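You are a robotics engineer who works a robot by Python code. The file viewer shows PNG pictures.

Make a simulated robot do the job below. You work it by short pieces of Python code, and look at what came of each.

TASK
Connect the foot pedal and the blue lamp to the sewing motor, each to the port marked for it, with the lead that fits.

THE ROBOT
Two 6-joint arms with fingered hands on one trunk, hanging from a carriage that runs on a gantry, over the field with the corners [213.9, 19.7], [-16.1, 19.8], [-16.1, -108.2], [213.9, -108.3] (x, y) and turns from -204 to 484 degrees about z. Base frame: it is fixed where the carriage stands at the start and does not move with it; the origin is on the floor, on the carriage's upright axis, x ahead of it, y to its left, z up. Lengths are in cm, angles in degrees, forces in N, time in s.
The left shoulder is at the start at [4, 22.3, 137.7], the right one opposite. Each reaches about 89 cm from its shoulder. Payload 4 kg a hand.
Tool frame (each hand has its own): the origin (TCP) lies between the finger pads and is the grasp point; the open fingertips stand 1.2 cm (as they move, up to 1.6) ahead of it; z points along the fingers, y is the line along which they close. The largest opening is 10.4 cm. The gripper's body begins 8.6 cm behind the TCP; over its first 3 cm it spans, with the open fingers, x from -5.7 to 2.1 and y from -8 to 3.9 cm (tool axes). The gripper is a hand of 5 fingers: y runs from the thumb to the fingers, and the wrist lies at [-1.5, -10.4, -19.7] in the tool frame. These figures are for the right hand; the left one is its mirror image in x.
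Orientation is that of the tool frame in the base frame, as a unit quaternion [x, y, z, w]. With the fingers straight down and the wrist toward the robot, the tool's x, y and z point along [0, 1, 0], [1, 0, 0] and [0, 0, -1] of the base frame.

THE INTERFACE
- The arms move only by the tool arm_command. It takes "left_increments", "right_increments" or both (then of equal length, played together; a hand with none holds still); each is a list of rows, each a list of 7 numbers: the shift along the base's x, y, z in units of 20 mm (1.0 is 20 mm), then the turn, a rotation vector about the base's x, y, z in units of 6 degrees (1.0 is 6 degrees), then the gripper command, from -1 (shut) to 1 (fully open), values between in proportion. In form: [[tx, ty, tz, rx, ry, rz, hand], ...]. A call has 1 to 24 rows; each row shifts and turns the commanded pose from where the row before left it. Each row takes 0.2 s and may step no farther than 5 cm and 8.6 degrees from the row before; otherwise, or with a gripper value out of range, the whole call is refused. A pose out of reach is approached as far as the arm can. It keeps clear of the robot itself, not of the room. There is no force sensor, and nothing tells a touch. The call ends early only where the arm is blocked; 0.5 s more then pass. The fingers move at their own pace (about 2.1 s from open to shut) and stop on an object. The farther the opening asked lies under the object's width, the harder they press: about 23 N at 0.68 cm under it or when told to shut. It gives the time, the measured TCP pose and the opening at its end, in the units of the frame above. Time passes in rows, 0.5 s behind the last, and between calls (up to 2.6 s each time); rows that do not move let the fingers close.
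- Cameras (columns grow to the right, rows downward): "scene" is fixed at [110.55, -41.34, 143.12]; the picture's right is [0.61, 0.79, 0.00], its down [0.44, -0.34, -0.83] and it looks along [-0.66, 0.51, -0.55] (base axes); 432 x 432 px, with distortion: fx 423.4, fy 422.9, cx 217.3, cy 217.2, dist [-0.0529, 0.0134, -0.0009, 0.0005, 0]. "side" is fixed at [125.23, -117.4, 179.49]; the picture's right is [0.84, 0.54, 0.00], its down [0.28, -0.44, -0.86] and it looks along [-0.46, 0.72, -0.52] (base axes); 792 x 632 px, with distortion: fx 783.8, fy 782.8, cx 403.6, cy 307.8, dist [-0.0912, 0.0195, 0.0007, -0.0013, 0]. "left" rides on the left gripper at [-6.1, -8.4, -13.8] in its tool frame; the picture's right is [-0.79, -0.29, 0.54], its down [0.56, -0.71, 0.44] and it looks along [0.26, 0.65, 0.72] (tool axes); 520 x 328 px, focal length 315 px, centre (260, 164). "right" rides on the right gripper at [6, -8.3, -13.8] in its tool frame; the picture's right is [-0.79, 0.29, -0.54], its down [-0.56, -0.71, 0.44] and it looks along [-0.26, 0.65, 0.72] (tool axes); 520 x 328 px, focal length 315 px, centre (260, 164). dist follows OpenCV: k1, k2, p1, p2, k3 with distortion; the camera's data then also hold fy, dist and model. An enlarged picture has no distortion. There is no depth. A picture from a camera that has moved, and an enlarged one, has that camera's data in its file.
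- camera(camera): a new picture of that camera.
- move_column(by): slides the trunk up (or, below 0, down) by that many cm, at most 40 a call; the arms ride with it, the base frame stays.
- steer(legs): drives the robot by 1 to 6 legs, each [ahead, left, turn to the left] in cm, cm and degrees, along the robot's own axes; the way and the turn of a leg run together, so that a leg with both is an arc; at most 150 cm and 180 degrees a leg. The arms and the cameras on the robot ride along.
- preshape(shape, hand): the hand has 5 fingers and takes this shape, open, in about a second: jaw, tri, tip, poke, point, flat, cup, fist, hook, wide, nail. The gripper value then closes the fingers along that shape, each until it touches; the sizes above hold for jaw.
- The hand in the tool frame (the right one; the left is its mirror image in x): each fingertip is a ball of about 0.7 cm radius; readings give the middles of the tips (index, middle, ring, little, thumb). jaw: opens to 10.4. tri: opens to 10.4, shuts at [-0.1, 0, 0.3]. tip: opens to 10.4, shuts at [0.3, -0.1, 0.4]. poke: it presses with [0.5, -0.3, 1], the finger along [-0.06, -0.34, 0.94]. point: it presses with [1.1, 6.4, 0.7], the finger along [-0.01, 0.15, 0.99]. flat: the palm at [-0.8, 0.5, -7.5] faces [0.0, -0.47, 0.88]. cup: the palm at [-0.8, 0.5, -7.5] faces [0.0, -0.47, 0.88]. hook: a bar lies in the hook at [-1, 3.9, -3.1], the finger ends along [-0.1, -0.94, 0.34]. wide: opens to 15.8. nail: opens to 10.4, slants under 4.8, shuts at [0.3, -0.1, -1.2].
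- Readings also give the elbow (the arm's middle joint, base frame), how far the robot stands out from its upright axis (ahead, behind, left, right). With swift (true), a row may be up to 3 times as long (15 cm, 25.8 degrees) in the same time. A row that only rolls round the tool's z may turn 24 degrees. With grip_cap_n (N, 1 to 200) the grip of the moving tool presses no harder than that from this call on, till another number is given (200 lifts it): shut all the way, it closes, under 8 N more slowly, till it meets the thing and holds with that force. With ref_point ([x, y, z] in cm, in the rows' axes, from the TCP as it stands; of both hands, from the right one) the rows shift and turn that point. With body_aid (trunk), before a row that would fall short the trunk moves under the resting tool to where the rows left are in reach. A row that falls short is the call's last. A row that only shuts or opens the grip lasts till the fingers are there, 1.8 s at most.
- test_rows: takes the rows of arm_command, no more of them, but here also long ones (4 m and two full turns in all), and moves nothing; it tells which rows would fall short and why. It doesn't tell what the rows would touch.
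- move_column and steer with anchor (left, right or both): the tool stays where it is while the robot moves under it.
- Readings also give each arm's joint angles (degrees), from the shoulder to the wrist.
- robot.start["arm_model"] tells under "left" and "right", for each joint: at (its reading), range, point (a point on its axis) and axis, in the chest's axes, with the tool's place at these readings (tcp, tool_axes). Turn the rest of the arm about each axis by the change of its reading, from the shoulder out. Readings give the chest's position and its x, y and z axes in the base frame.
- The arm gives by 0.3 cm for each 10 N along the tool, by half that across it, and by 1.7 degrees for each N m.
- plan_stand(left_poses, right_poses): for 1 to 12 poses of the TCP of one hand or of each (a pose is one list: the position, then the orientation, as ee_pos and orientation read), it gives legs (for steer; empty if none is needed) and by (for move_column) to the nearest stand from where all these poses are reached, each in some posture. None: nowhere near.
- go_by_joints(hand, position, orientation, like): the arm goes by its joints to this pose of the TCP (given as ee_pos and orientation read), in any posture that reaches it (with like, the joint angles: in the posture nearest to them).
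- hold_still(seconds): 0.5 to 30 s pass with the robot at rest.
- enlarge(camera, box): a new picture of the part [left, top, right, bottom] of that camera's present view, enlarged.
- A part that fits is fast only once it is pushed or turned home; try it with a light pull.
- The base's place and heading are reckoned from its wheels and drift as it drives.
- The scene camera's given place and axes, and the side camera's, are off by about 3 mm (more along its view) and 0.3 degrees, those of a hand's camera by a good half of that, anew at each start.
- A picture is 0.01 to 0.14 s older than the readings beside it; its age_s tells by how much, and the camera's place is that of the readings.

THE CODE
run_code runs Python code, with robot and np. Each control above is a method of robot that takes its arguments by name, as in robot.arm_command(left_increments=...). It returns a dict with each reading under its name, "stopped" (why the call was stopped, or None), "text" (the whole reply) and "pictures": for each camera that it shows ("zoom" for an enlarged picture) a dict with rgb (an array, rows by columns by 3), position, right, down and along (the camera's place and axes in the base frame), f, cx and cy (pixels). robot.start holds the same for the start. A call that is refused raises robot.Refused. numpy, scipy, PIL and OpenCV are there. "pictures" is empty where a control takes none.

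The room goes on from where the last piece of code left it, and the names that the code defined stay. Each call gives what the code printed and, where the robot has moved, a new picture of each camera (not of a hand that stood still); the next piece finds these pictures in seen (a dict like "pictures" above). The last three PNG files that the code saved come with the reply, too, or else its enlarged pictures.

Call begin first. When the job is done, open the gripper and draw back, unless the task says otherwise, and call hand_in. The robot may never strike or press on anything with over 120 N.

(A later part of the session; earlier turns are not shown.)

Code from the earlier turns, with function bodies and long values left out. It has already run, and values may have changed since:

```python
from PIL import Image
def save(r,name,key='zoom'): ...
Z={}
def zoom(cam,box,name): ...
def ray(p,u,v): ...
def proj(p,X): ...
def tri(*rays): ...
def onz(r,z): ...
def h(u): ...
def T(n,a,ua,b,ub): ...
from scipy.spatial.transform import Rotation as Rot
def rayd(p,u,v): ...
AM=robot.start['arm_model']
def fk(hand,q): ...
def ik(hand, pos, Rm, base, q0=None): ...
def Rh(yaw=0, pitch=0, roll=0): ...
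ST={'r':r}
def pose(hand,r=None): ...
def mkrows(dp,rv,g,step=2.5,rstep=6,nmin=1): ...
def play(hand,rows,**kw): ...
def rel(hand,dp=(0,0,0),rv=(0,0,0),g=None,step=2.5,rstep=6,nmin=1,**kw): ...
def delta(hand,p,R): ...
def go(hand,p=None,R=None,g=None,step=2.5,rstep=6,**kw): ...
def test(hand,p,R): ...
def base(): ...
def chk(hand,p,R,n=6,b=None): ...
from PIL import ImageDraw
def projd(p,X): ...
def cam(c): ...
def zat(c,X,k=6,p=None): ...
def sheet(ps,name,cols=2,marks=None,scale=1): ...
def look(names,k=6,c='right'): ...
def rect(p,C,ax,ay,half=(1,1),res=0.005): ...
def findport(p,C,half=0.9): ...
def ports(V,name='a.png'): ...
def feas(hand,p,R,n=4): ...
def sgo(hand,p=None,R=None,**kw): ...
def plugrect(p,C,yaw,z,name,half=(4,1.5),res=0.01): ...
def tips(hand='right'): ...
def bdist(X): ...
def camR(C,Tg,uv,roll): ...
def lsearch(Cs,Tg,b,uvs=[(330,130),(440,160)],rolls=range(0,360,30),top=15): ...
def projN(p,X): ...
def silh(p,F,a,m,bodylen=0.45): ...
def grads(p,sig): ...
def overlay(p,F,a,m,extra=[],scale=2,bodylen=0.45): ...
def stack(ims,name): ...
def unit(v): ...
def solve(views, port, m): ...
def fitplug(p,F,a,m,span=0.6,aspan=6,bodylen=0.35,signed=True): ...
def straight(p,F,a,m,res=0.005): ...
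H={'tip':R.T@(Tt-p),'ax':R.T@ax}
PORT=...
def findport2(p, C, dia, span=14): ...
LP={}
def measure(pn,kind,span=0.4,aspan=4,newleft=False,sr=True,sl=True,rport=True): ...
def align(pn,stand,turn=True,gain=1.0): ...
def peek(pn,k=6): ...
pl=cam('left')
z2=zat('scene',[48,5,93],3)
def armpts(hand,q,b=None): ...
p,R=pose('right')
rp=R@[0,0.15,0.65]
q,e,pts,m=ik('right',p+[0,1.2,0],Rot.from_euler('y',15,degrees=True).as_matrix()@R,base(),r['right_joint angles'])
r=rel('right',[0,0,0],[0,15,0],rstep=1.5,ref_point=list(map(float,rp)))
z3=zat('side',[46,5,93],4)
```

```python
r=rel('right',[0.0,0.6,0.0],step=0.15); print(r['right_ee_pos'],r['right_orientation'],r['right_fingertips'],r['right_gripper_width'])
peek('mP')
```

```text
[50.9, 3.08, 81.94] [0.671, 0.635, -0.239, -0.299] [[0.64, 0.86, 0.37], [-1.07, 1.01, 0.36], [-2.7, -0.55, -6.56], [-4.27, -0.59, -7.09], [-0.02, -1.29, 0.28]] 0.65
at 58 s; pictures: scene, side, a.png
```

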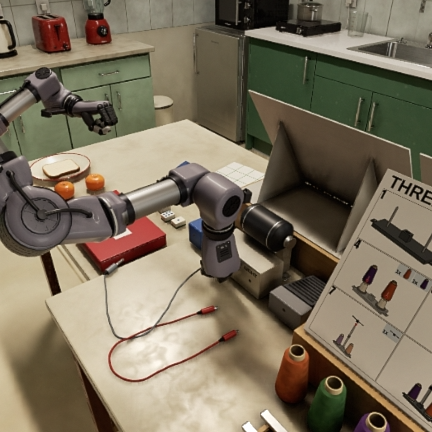

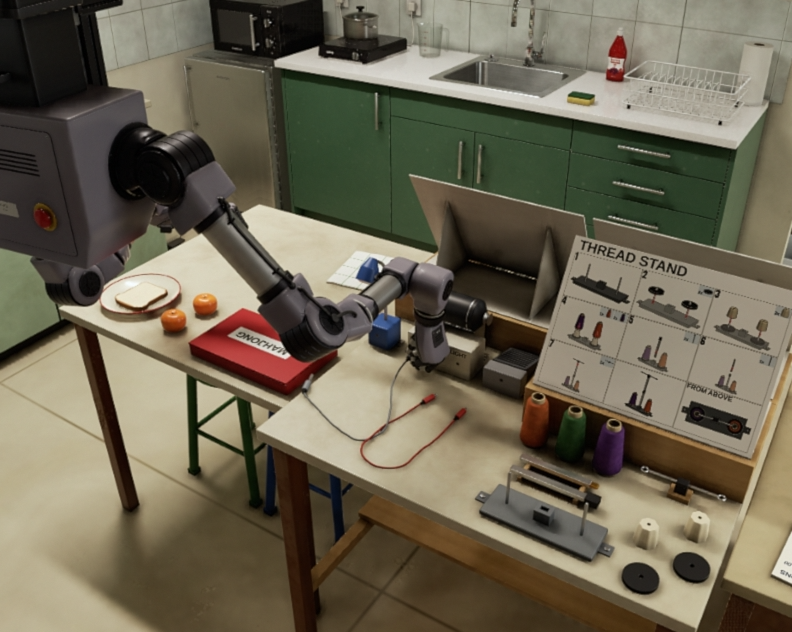

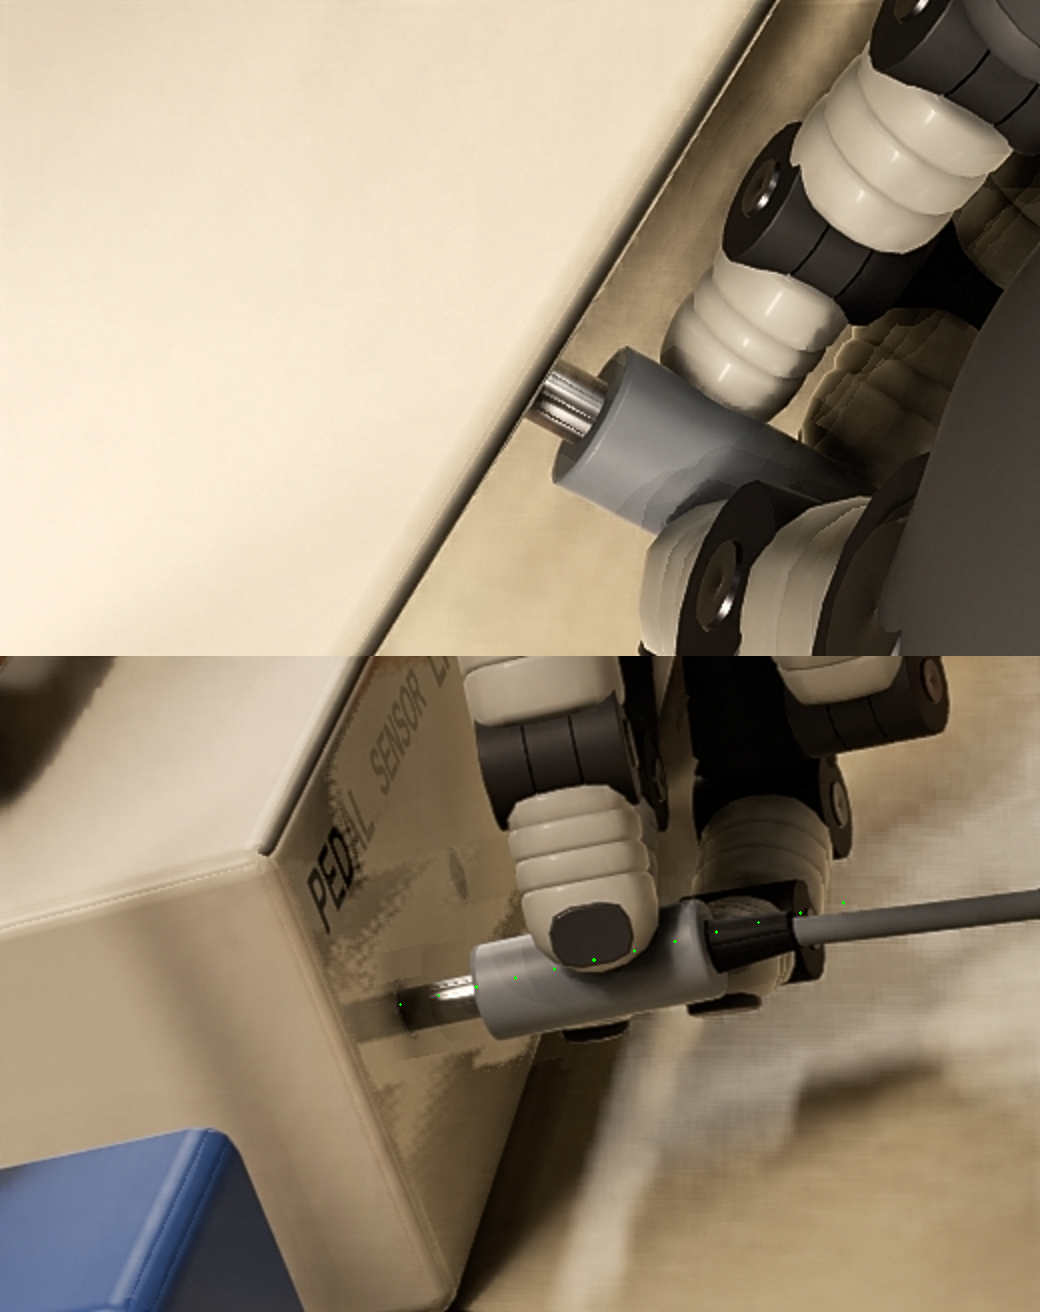

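```python
def gridimg(im,a,b,step=0.5,res=0.01):
    im=Image.fromarray(im); d=ImageDraw.Draw(im)
    for s in np.arange(np.ceil(a[0]/step)*step,a[-1],step):
        for t in np.arange(np.ceil(b[0]/step)*step,b[-1],step):
            x,y=(s-a[0])/res,(t-b[0])/res; d.line([x-2,y,x+2,y],fill=(0,255,0)); d.line([x,y-2,x,y+2],fill=(0,255,0))
    return im
def ortho(pn,name='c.png'):
    i1,A,B=rect(H['zr'],PORT[pn]+[0,-2,0],[0,-1,0],[-1,0,0],(3,1.6),0.006); i1=gridimg(i1,A,B,res=0.006)
    z=H['zl']; v=unit(LP[pn]-z['position']); n=unit(np.cross([0,1,0],v)); n*=-np.sign(n[2])
    i2,A,B=rect(z,LP[pn]+[0,-2,0],[0,-1,0],n,(3,1.2),0.006); i2=gridimg(i2,A,B,res=0.006)
    stack([i1,i2],name)
ortho('mP')
```

```text
at 58 s; pictures: c.png
```

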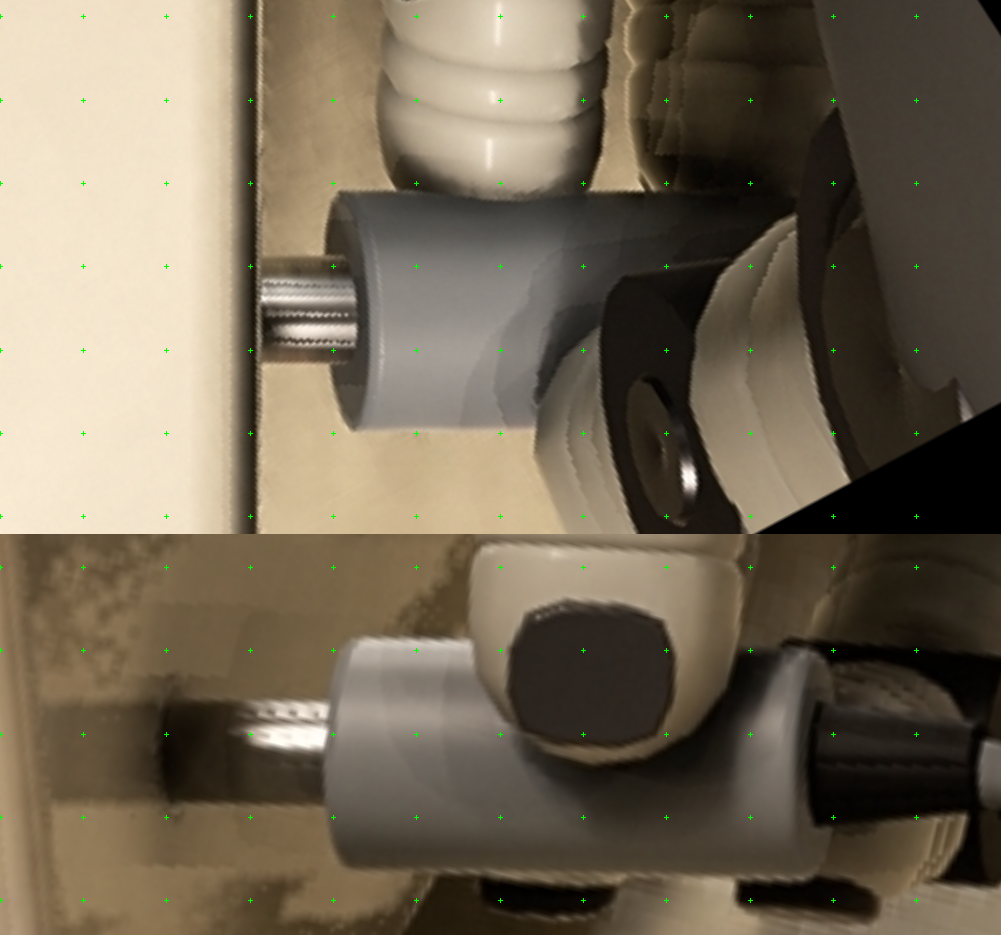

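```python
r=rel('right',[0.0,0.0,0.13]); print(r['right_ee_pos'],r['right_orientation'],r['right_fingertips'],r['right_gripper_width'])
r=rel('right',[0.0,0.3,0.03],step=0.15); print(r['right_ee_pos'],r['right_orientation'],r['right_fingertips'],r['right_gripper_width'],r['chest position'])
peek('mP'); ortho('mP','a.png')
```

```text
[50.88, 3.09, 81.99] [0.671, 0.635, -0.239, -0.299] [[0.64, 0.86, 0.37], [-1.07, 1.01, 0.36], [-2.7, -0.55, -6.56], [-4.27, -0.59, -7.09], [-0.02, -1.29, 0.28]] 0.65
[50.9, 3.12, 81.94] [0.672, 0.635, -0.239, -0.297] [[0.64, 0.86, 0.37], [-1.07, 1.01, 0.36], [-2.7, -0.55, -6.56], [-4.27, -0.59, -7.09], [-0.01, -1.21, 0.3]] 0.7 [10.09, -45.27, 134.67]
at 59 s; pictures: scene, side, a.png
```

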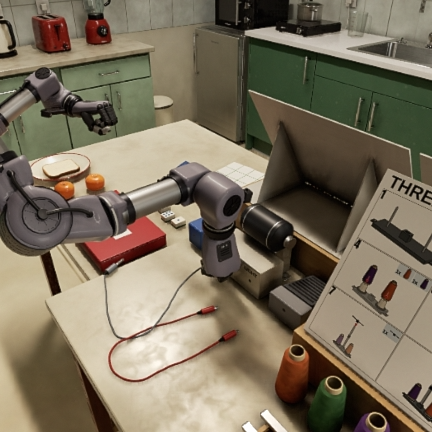

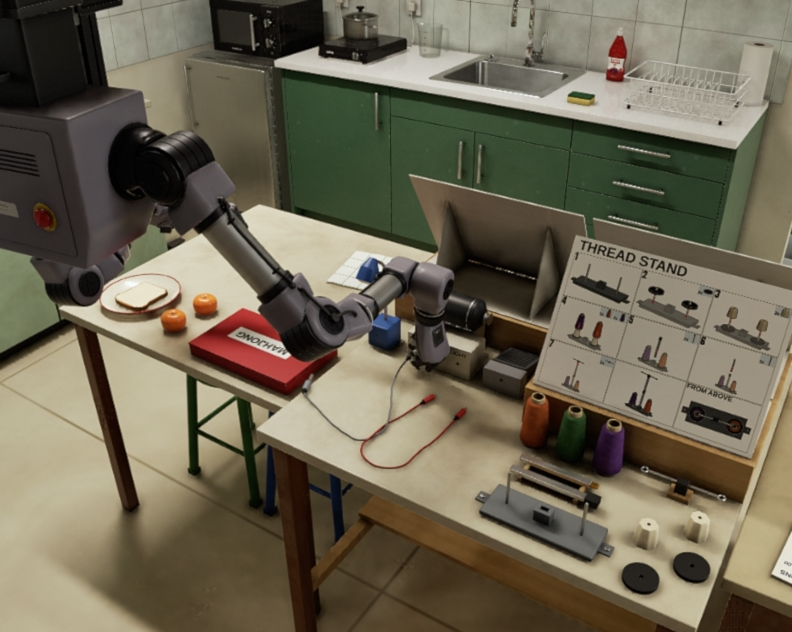

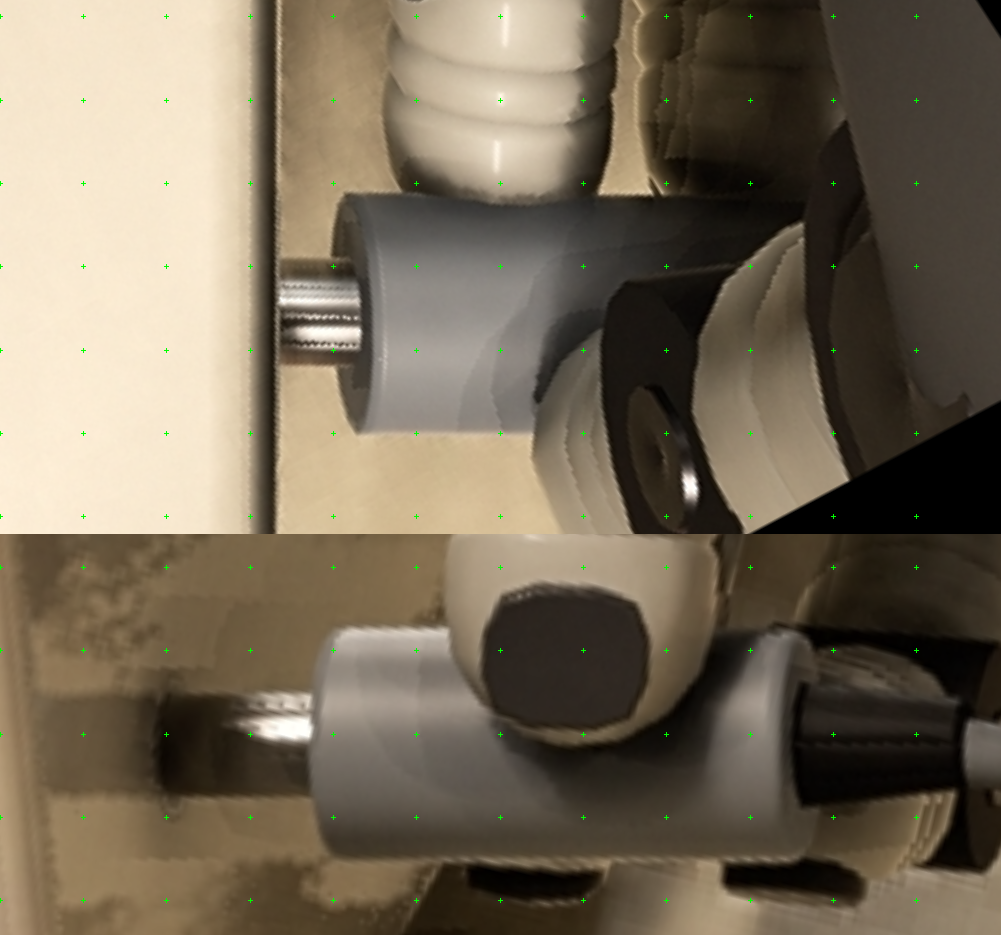

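```python
r=rel('right',[0.0,0.25,0.03],step=0.1); print(r['right_ee_pos'],r['right_orientation'],r['right_fingertips'],r['right_gripper_width'],r['chest position'],r['chest axes'],r['right_joint angles'])
peek('mP'); ortho('mP','a.png')
```

```text
[50.88, 3.64, 81.89] [0.672, 0.635, -0.239, -0.298] [[0.64, 0.86, 0.37], [-1.07, 1.01, 0.36], [-2.7, -0.55, -6.56], [-4.27, -0.59, -7.09], [0.02, -1.25, 0.24]] 0.76 [10.08, -45.23, 134.67] [[-0.1514, 0.9885, -0.0015], [-0.9885, -0.1514, 0.0002], [-0.0001, 0.0015, 1.0]] [1.6, 38.4, 0.0, 84.7, 45.7, -82.9, 99.2]
at 60 s; pictures: scene, right, side, a.png
```

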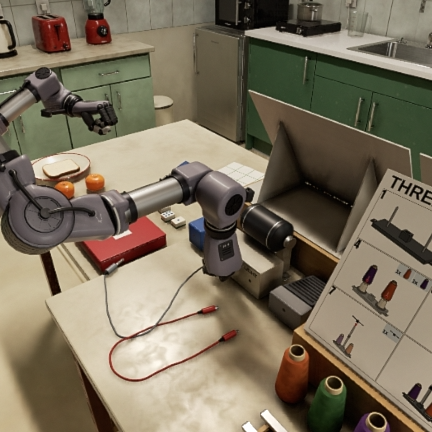

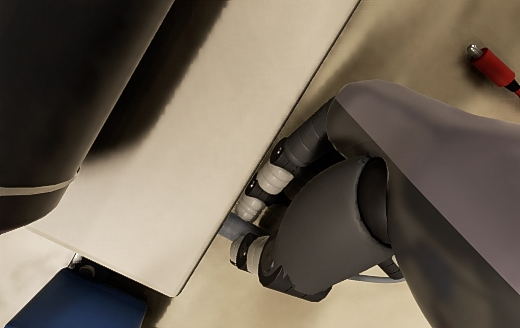

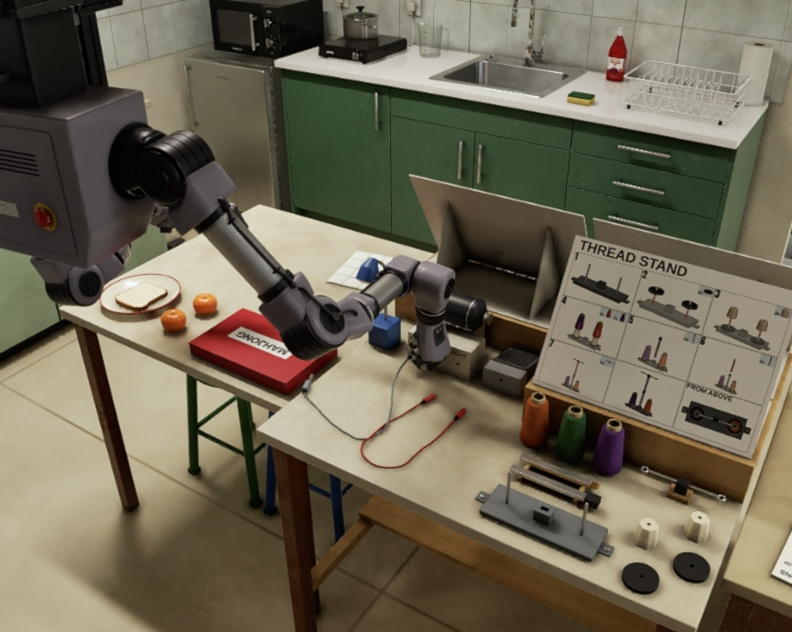

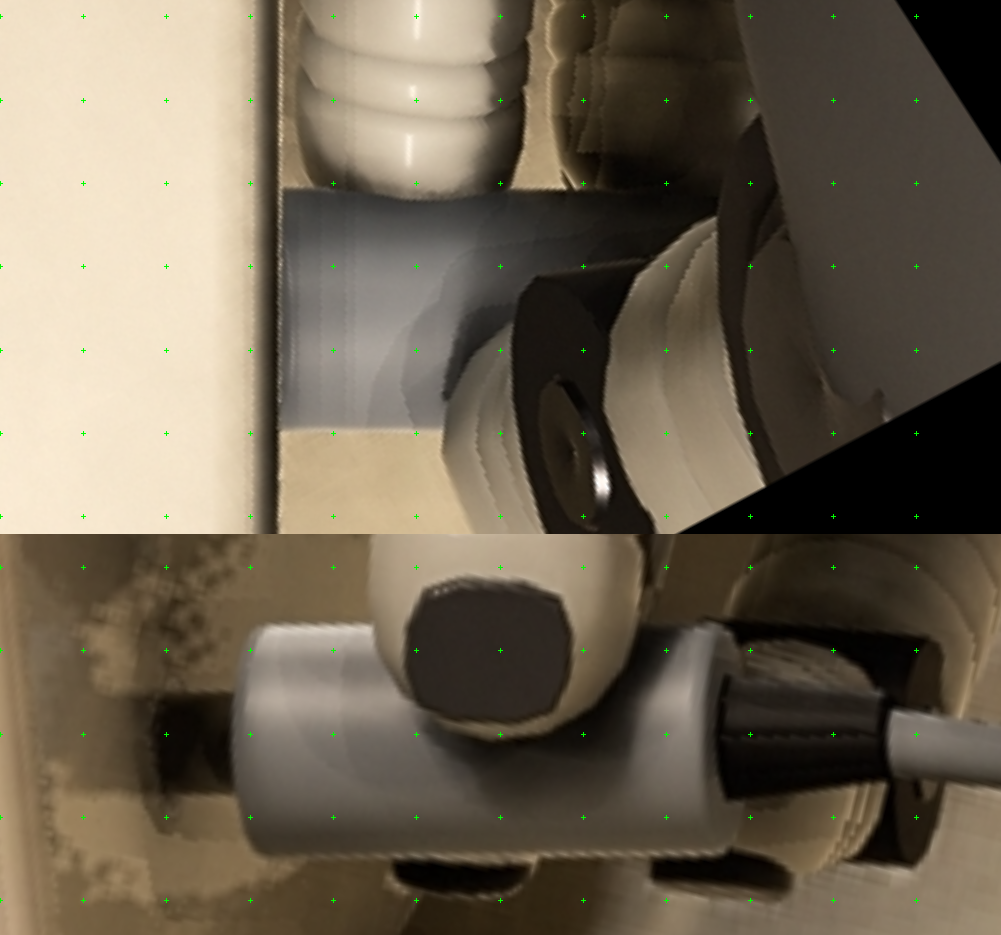

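```python
r=rel('right',[0.0,0.55,0.02],step=0.1); print(r['right_ee_pos'],r['right_orientation'],r['right_fingertips'],r['right_gripper_width'],r['chest position'])
peek('mP'); ortho('mP','a.png')
```

```text
[50.87, 4.2, 81.91] [0.67, 0.636, -0.24, -0.298] [[0.64, 0.86, 0.37], [-1.07, 1.01, 0.36], [-2.7, -0.55, -6.56], [-4.27, -0.59, -7.09], [0.02, -1.25, 0.24]] 0.76 [10.08, -45.23, 134.67]
at 62 s; pictures: scene, right, side, a.png
```

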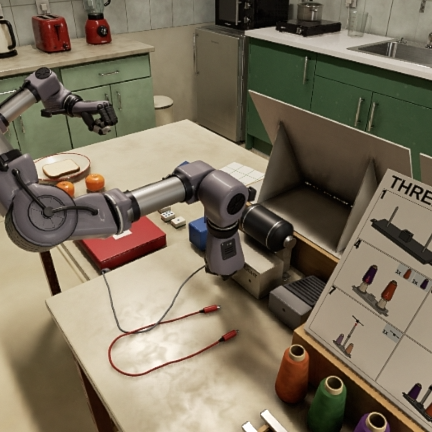

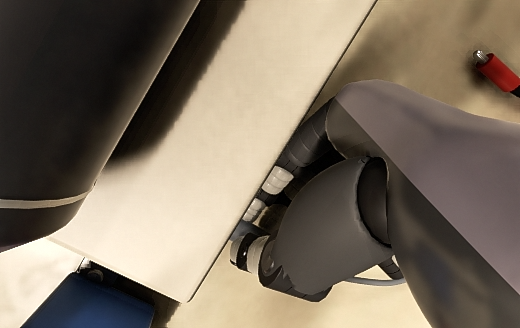

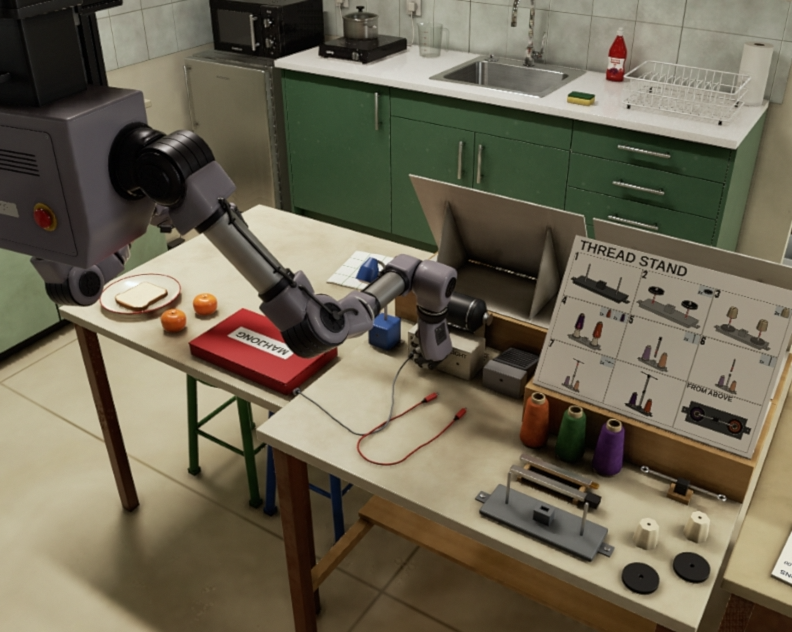

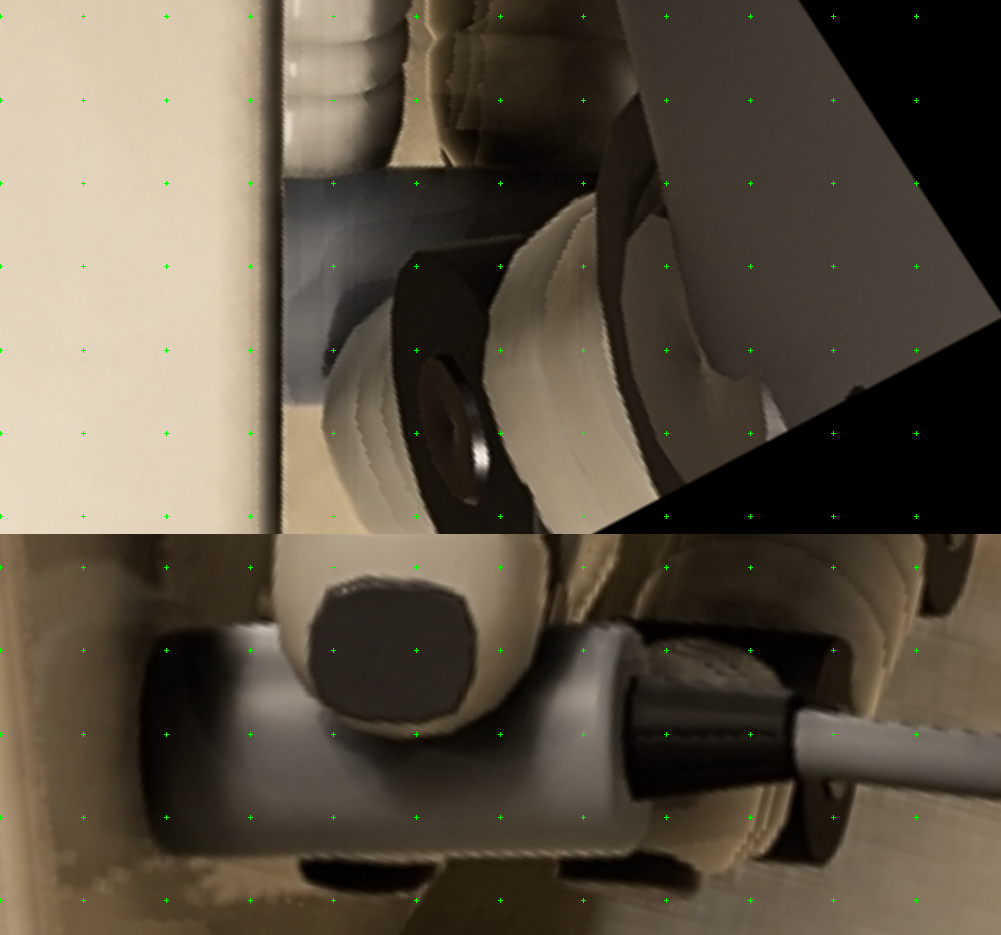

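```python
r=rel('right',[0.0,0.2,0.0],step=0.1); print(r['right_ee_pos'],r['right_orientation'],r['right_fingertips'],r['right_gripper_width'],r['chest position'])
peek('mP'); ortho('mP','a.png')
z2=zat('scene',[35,-15,78],5); z3=zat('side',[35,-15,78],6); sheet([z2,z3],'b.png')
```

```text
[50.87, 4.23, 81.89] [0.671, 0.635, -0.24, -0.297] [[0.64, 0.86, 0.37], [-1.07, 1.01, 0.36], [-2.7, -0.55, -6.56], [-4.27, -0.59, -7.09], [-0.07, -1.17, 0.15]] 0.77 [10.08, -45.27, 134.67]
at 63 s; pictures: scene, side, a.png, b.png
```

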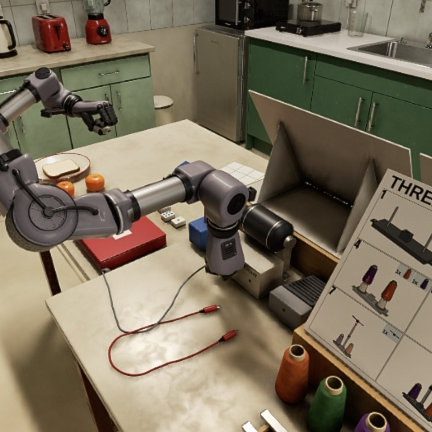

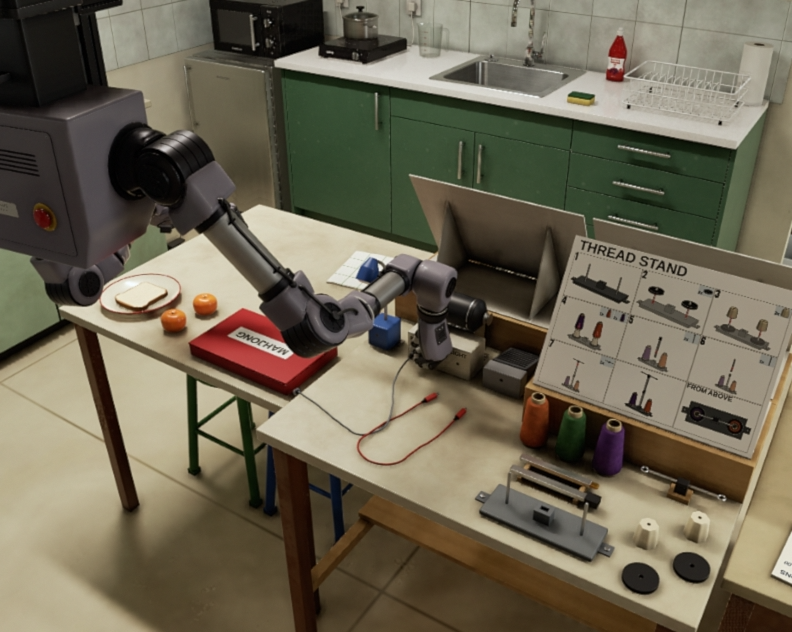

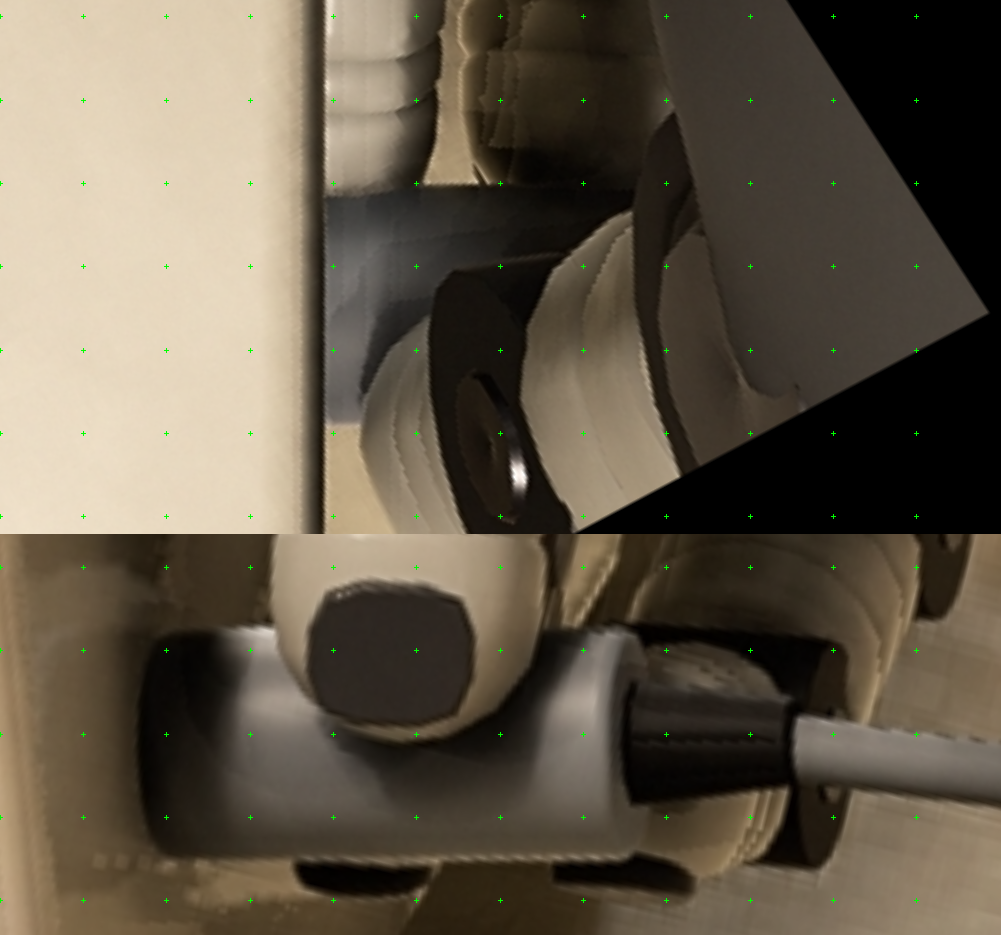

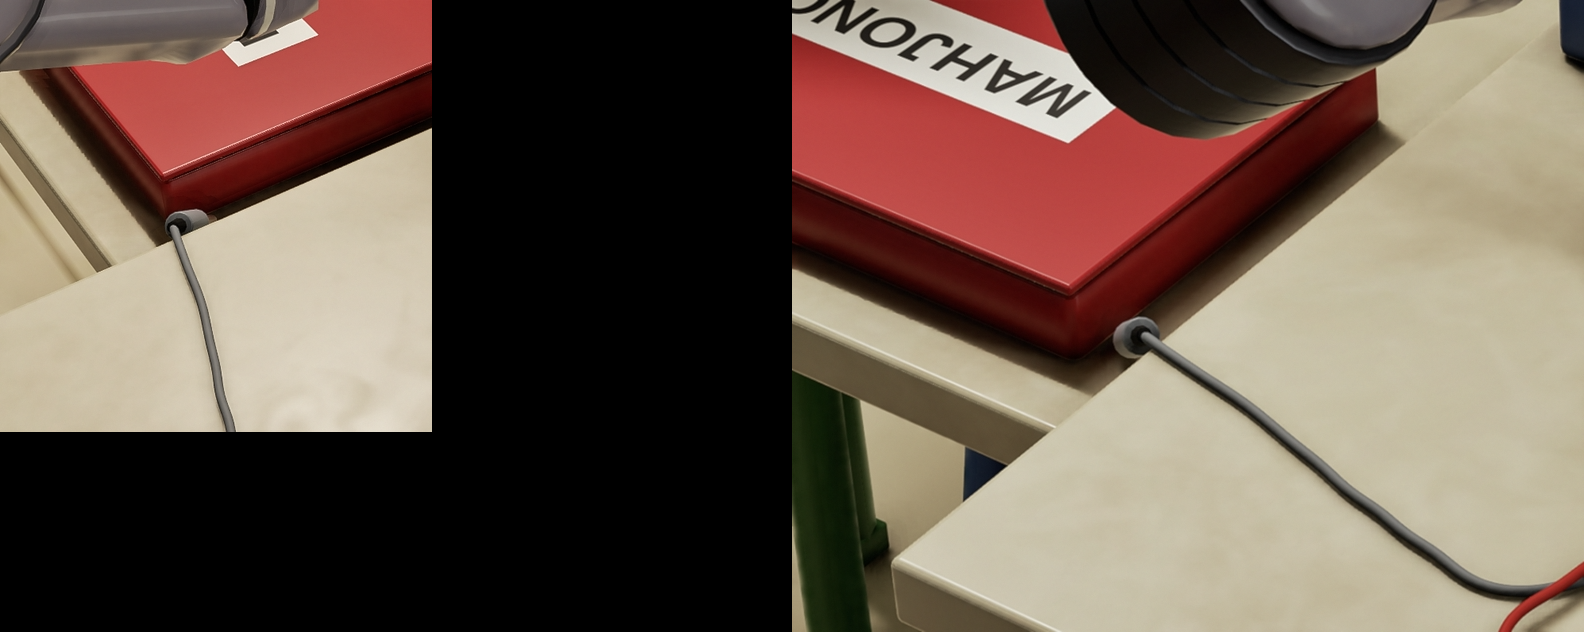

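```python
r=rel('right',[0.0,-0.78,0.0],step=0.15); print(r['right_ee_pos'])
peek('mP'); ortho('mP','b.png')
r=rel('right',[0.0,0.2,0.0],step=0.15); print(r['right_ee_pos'])
r=rel('right',g=-0.45,nmin=3); print(r['right_ee_pos'],r['right_fingertips'],r['right_gripper_width'])
peek('mP')
```

```text
[51.02, 4.04, 82.15]
[51.02, 4.06, 82.15]
[50.95, 4.18, 82.22] [[0.66, 2.07, 0.29], [-1.02, 2.27, 0.28], [-2.56, -0.66, -5.41], [-4.24, -1.01, -6.22], [-0.03, -2.31, 0.21]] 3.15
at 66 s; pictures: scene, right, side, b.png, a.png
```

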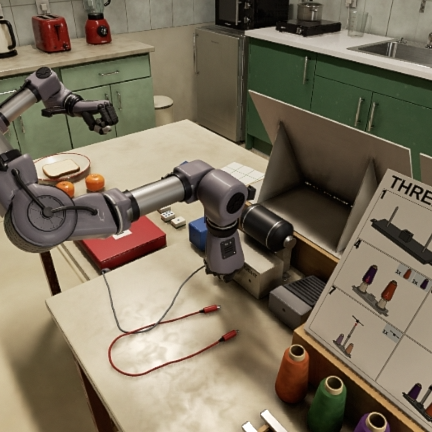

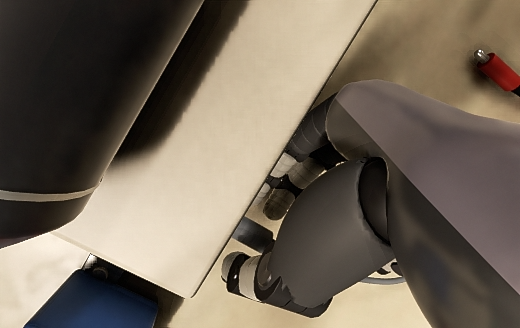

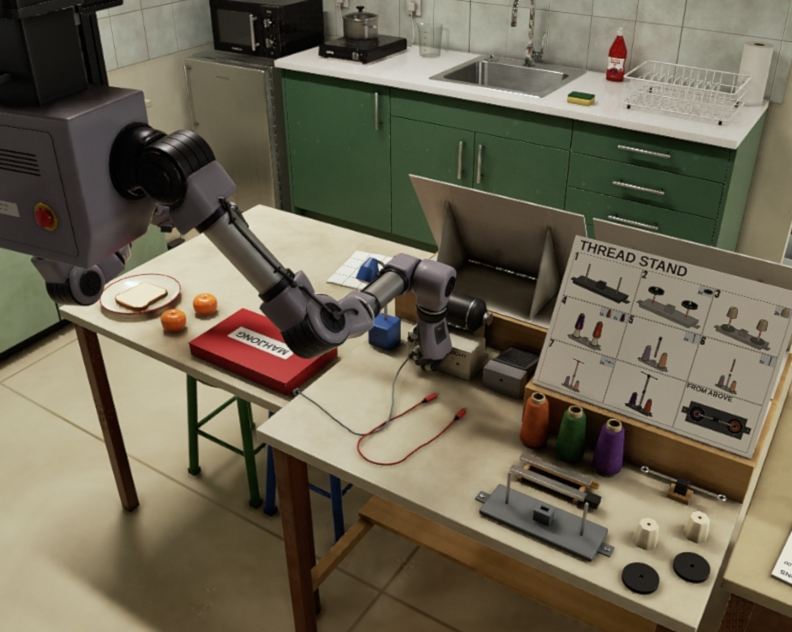

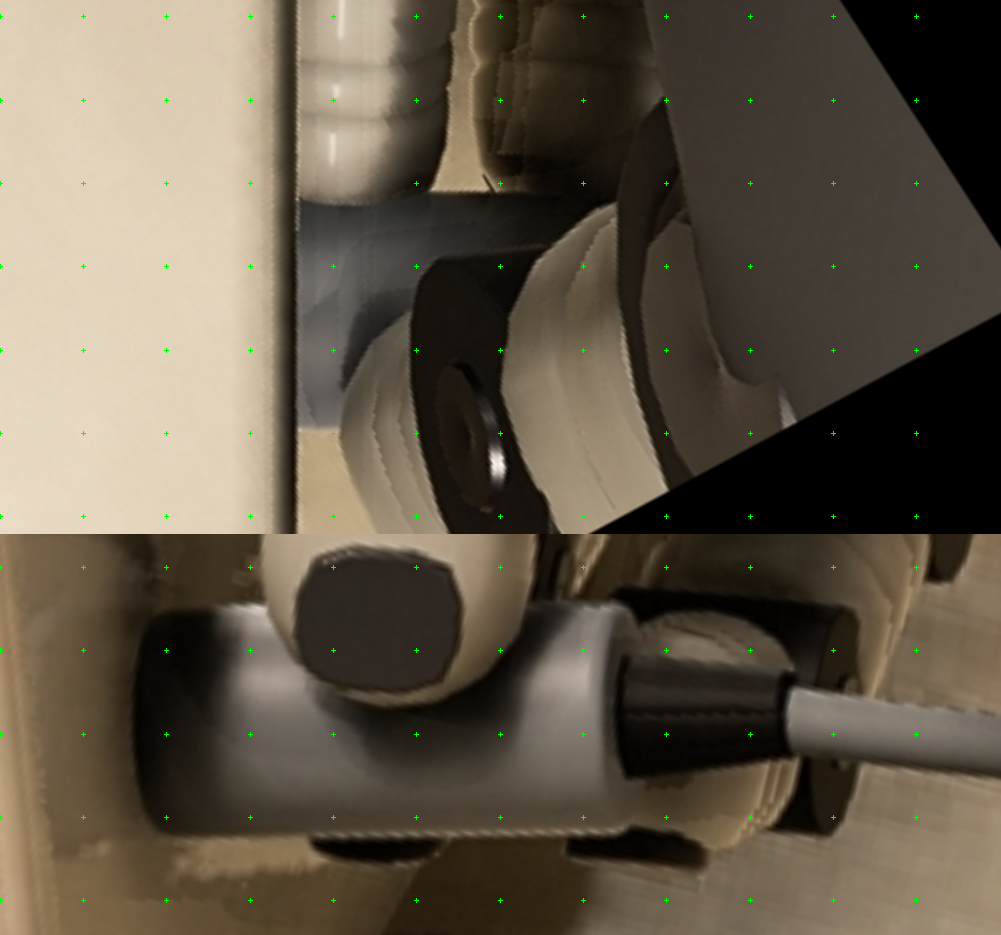

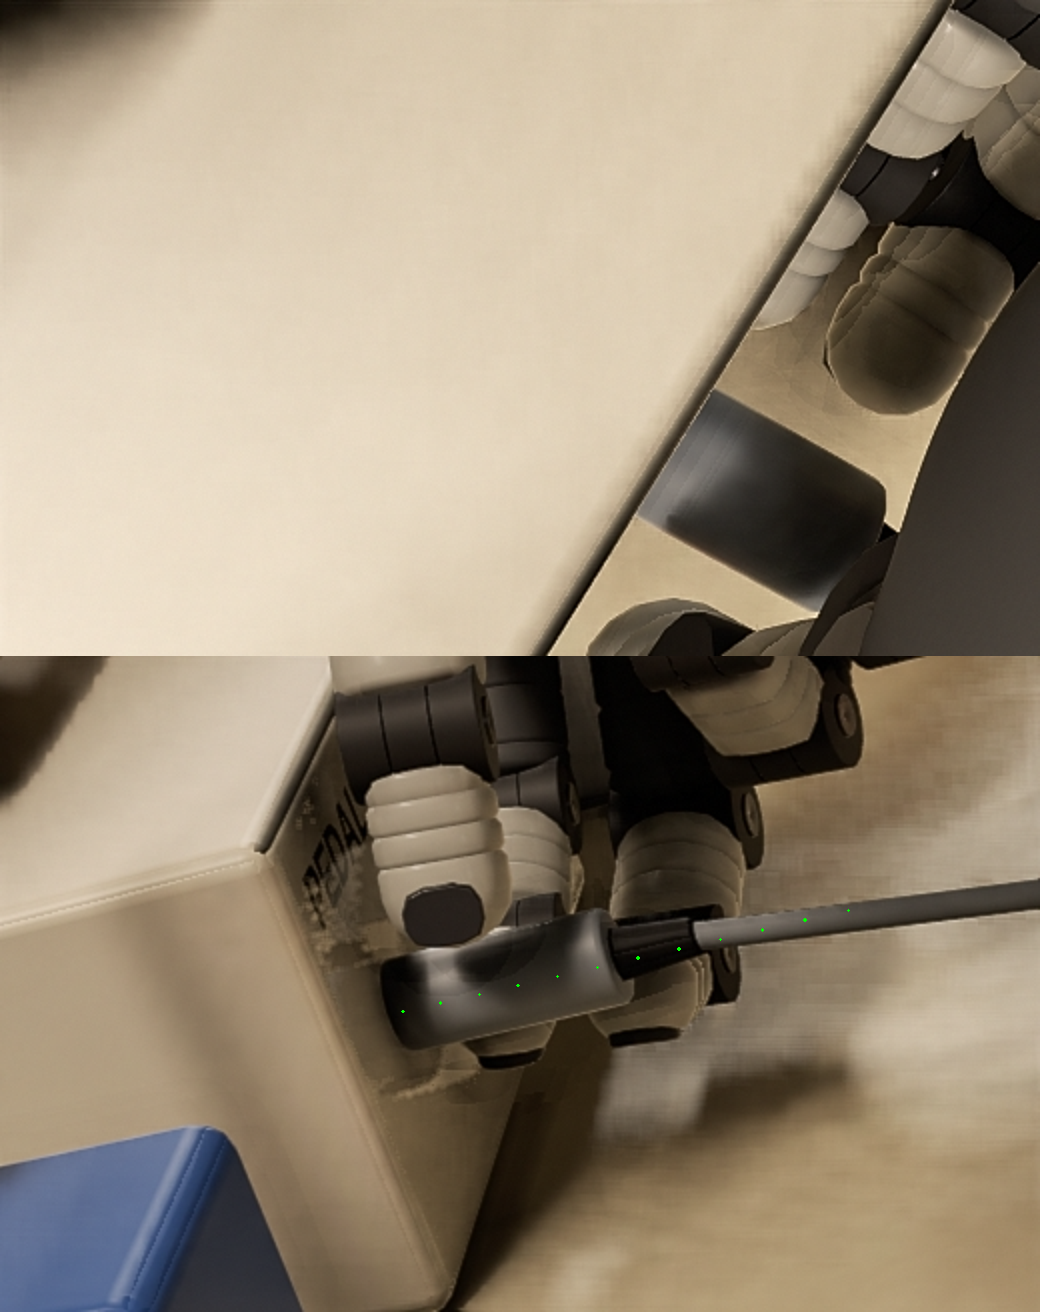

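```python
p,R=pose('right')
r=rel('right',-4*R[:,2]+[0,-0.8,0],step=0.8)
sgo('right',[54,-10,90],None,step=1.5)
sgo('right',[45,-18,90],Rh(20,5,10))
z2=zat('scene',PORT['mP'],6); z3=zat('side',PORT['mP'],6); sheet([z2,z3],'a.png')
```

```text
infeasible 0.75 [-46.  87.   0. 110.  75. -42. 124.] 1.0622009018232603
Traceback (most recent call last):
  File "code45", line 3, in <module>
    sgo('right',[54,-10,90],None,step=1.5)
    ~~~^^^^^^^^^^^^^^^^^^^^^^^^^^^^^^^^^^^
  File "code17", line 9, in sgo
    assert feas(hand,p,R); return go(hand,p,R,**kw)
           ~~~~^^^^^^^^^^
AssertionError
at 68 s; pictures: scene, right, side
```

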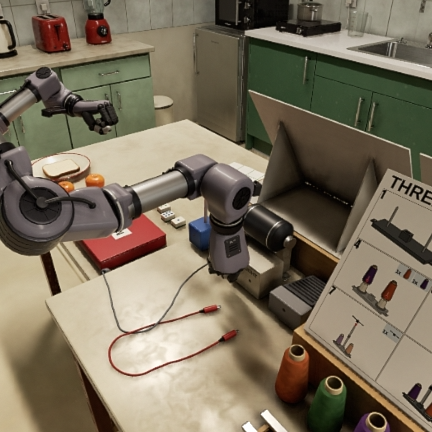

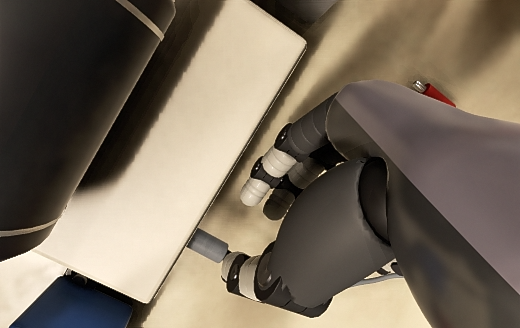

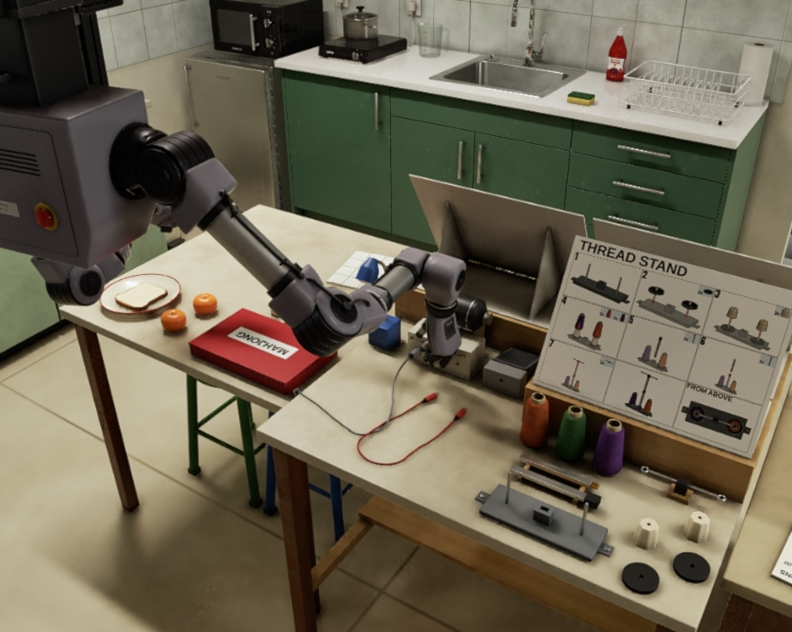

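```python
sgo('right',[58,-5,87],Rh(0,5,20),step=1.5,rstep=4)
sgo('right',[52,-11,86],Rh(10,10,0),step=1.5,rstep=4)
z2=zat('scene',PORT['mP'],6); z3=zat('side',PORT['mP'],6); sheet([z2,z3],'a.png')
z2=zat('scene',[45,-16,78],2.5); z3=zat('side',[45,-16,78],4); sheet([z2,z3],'b.png'); Z['c1']=z2;Z['s1']=z3
```

```text
right at [57.99, -5.09, 87.16] err [ 0.01  0.09 -0.16] [ 0.12 -0.07  0.33] w 3.15
right at [51.96, -10.82, 86.03] err [ 0.04 -0.18 -0.03] [ 0.12  0.34 -0.23] w 3.15
at 71 s; pictures: scene, right, side, a.png, b.png
```

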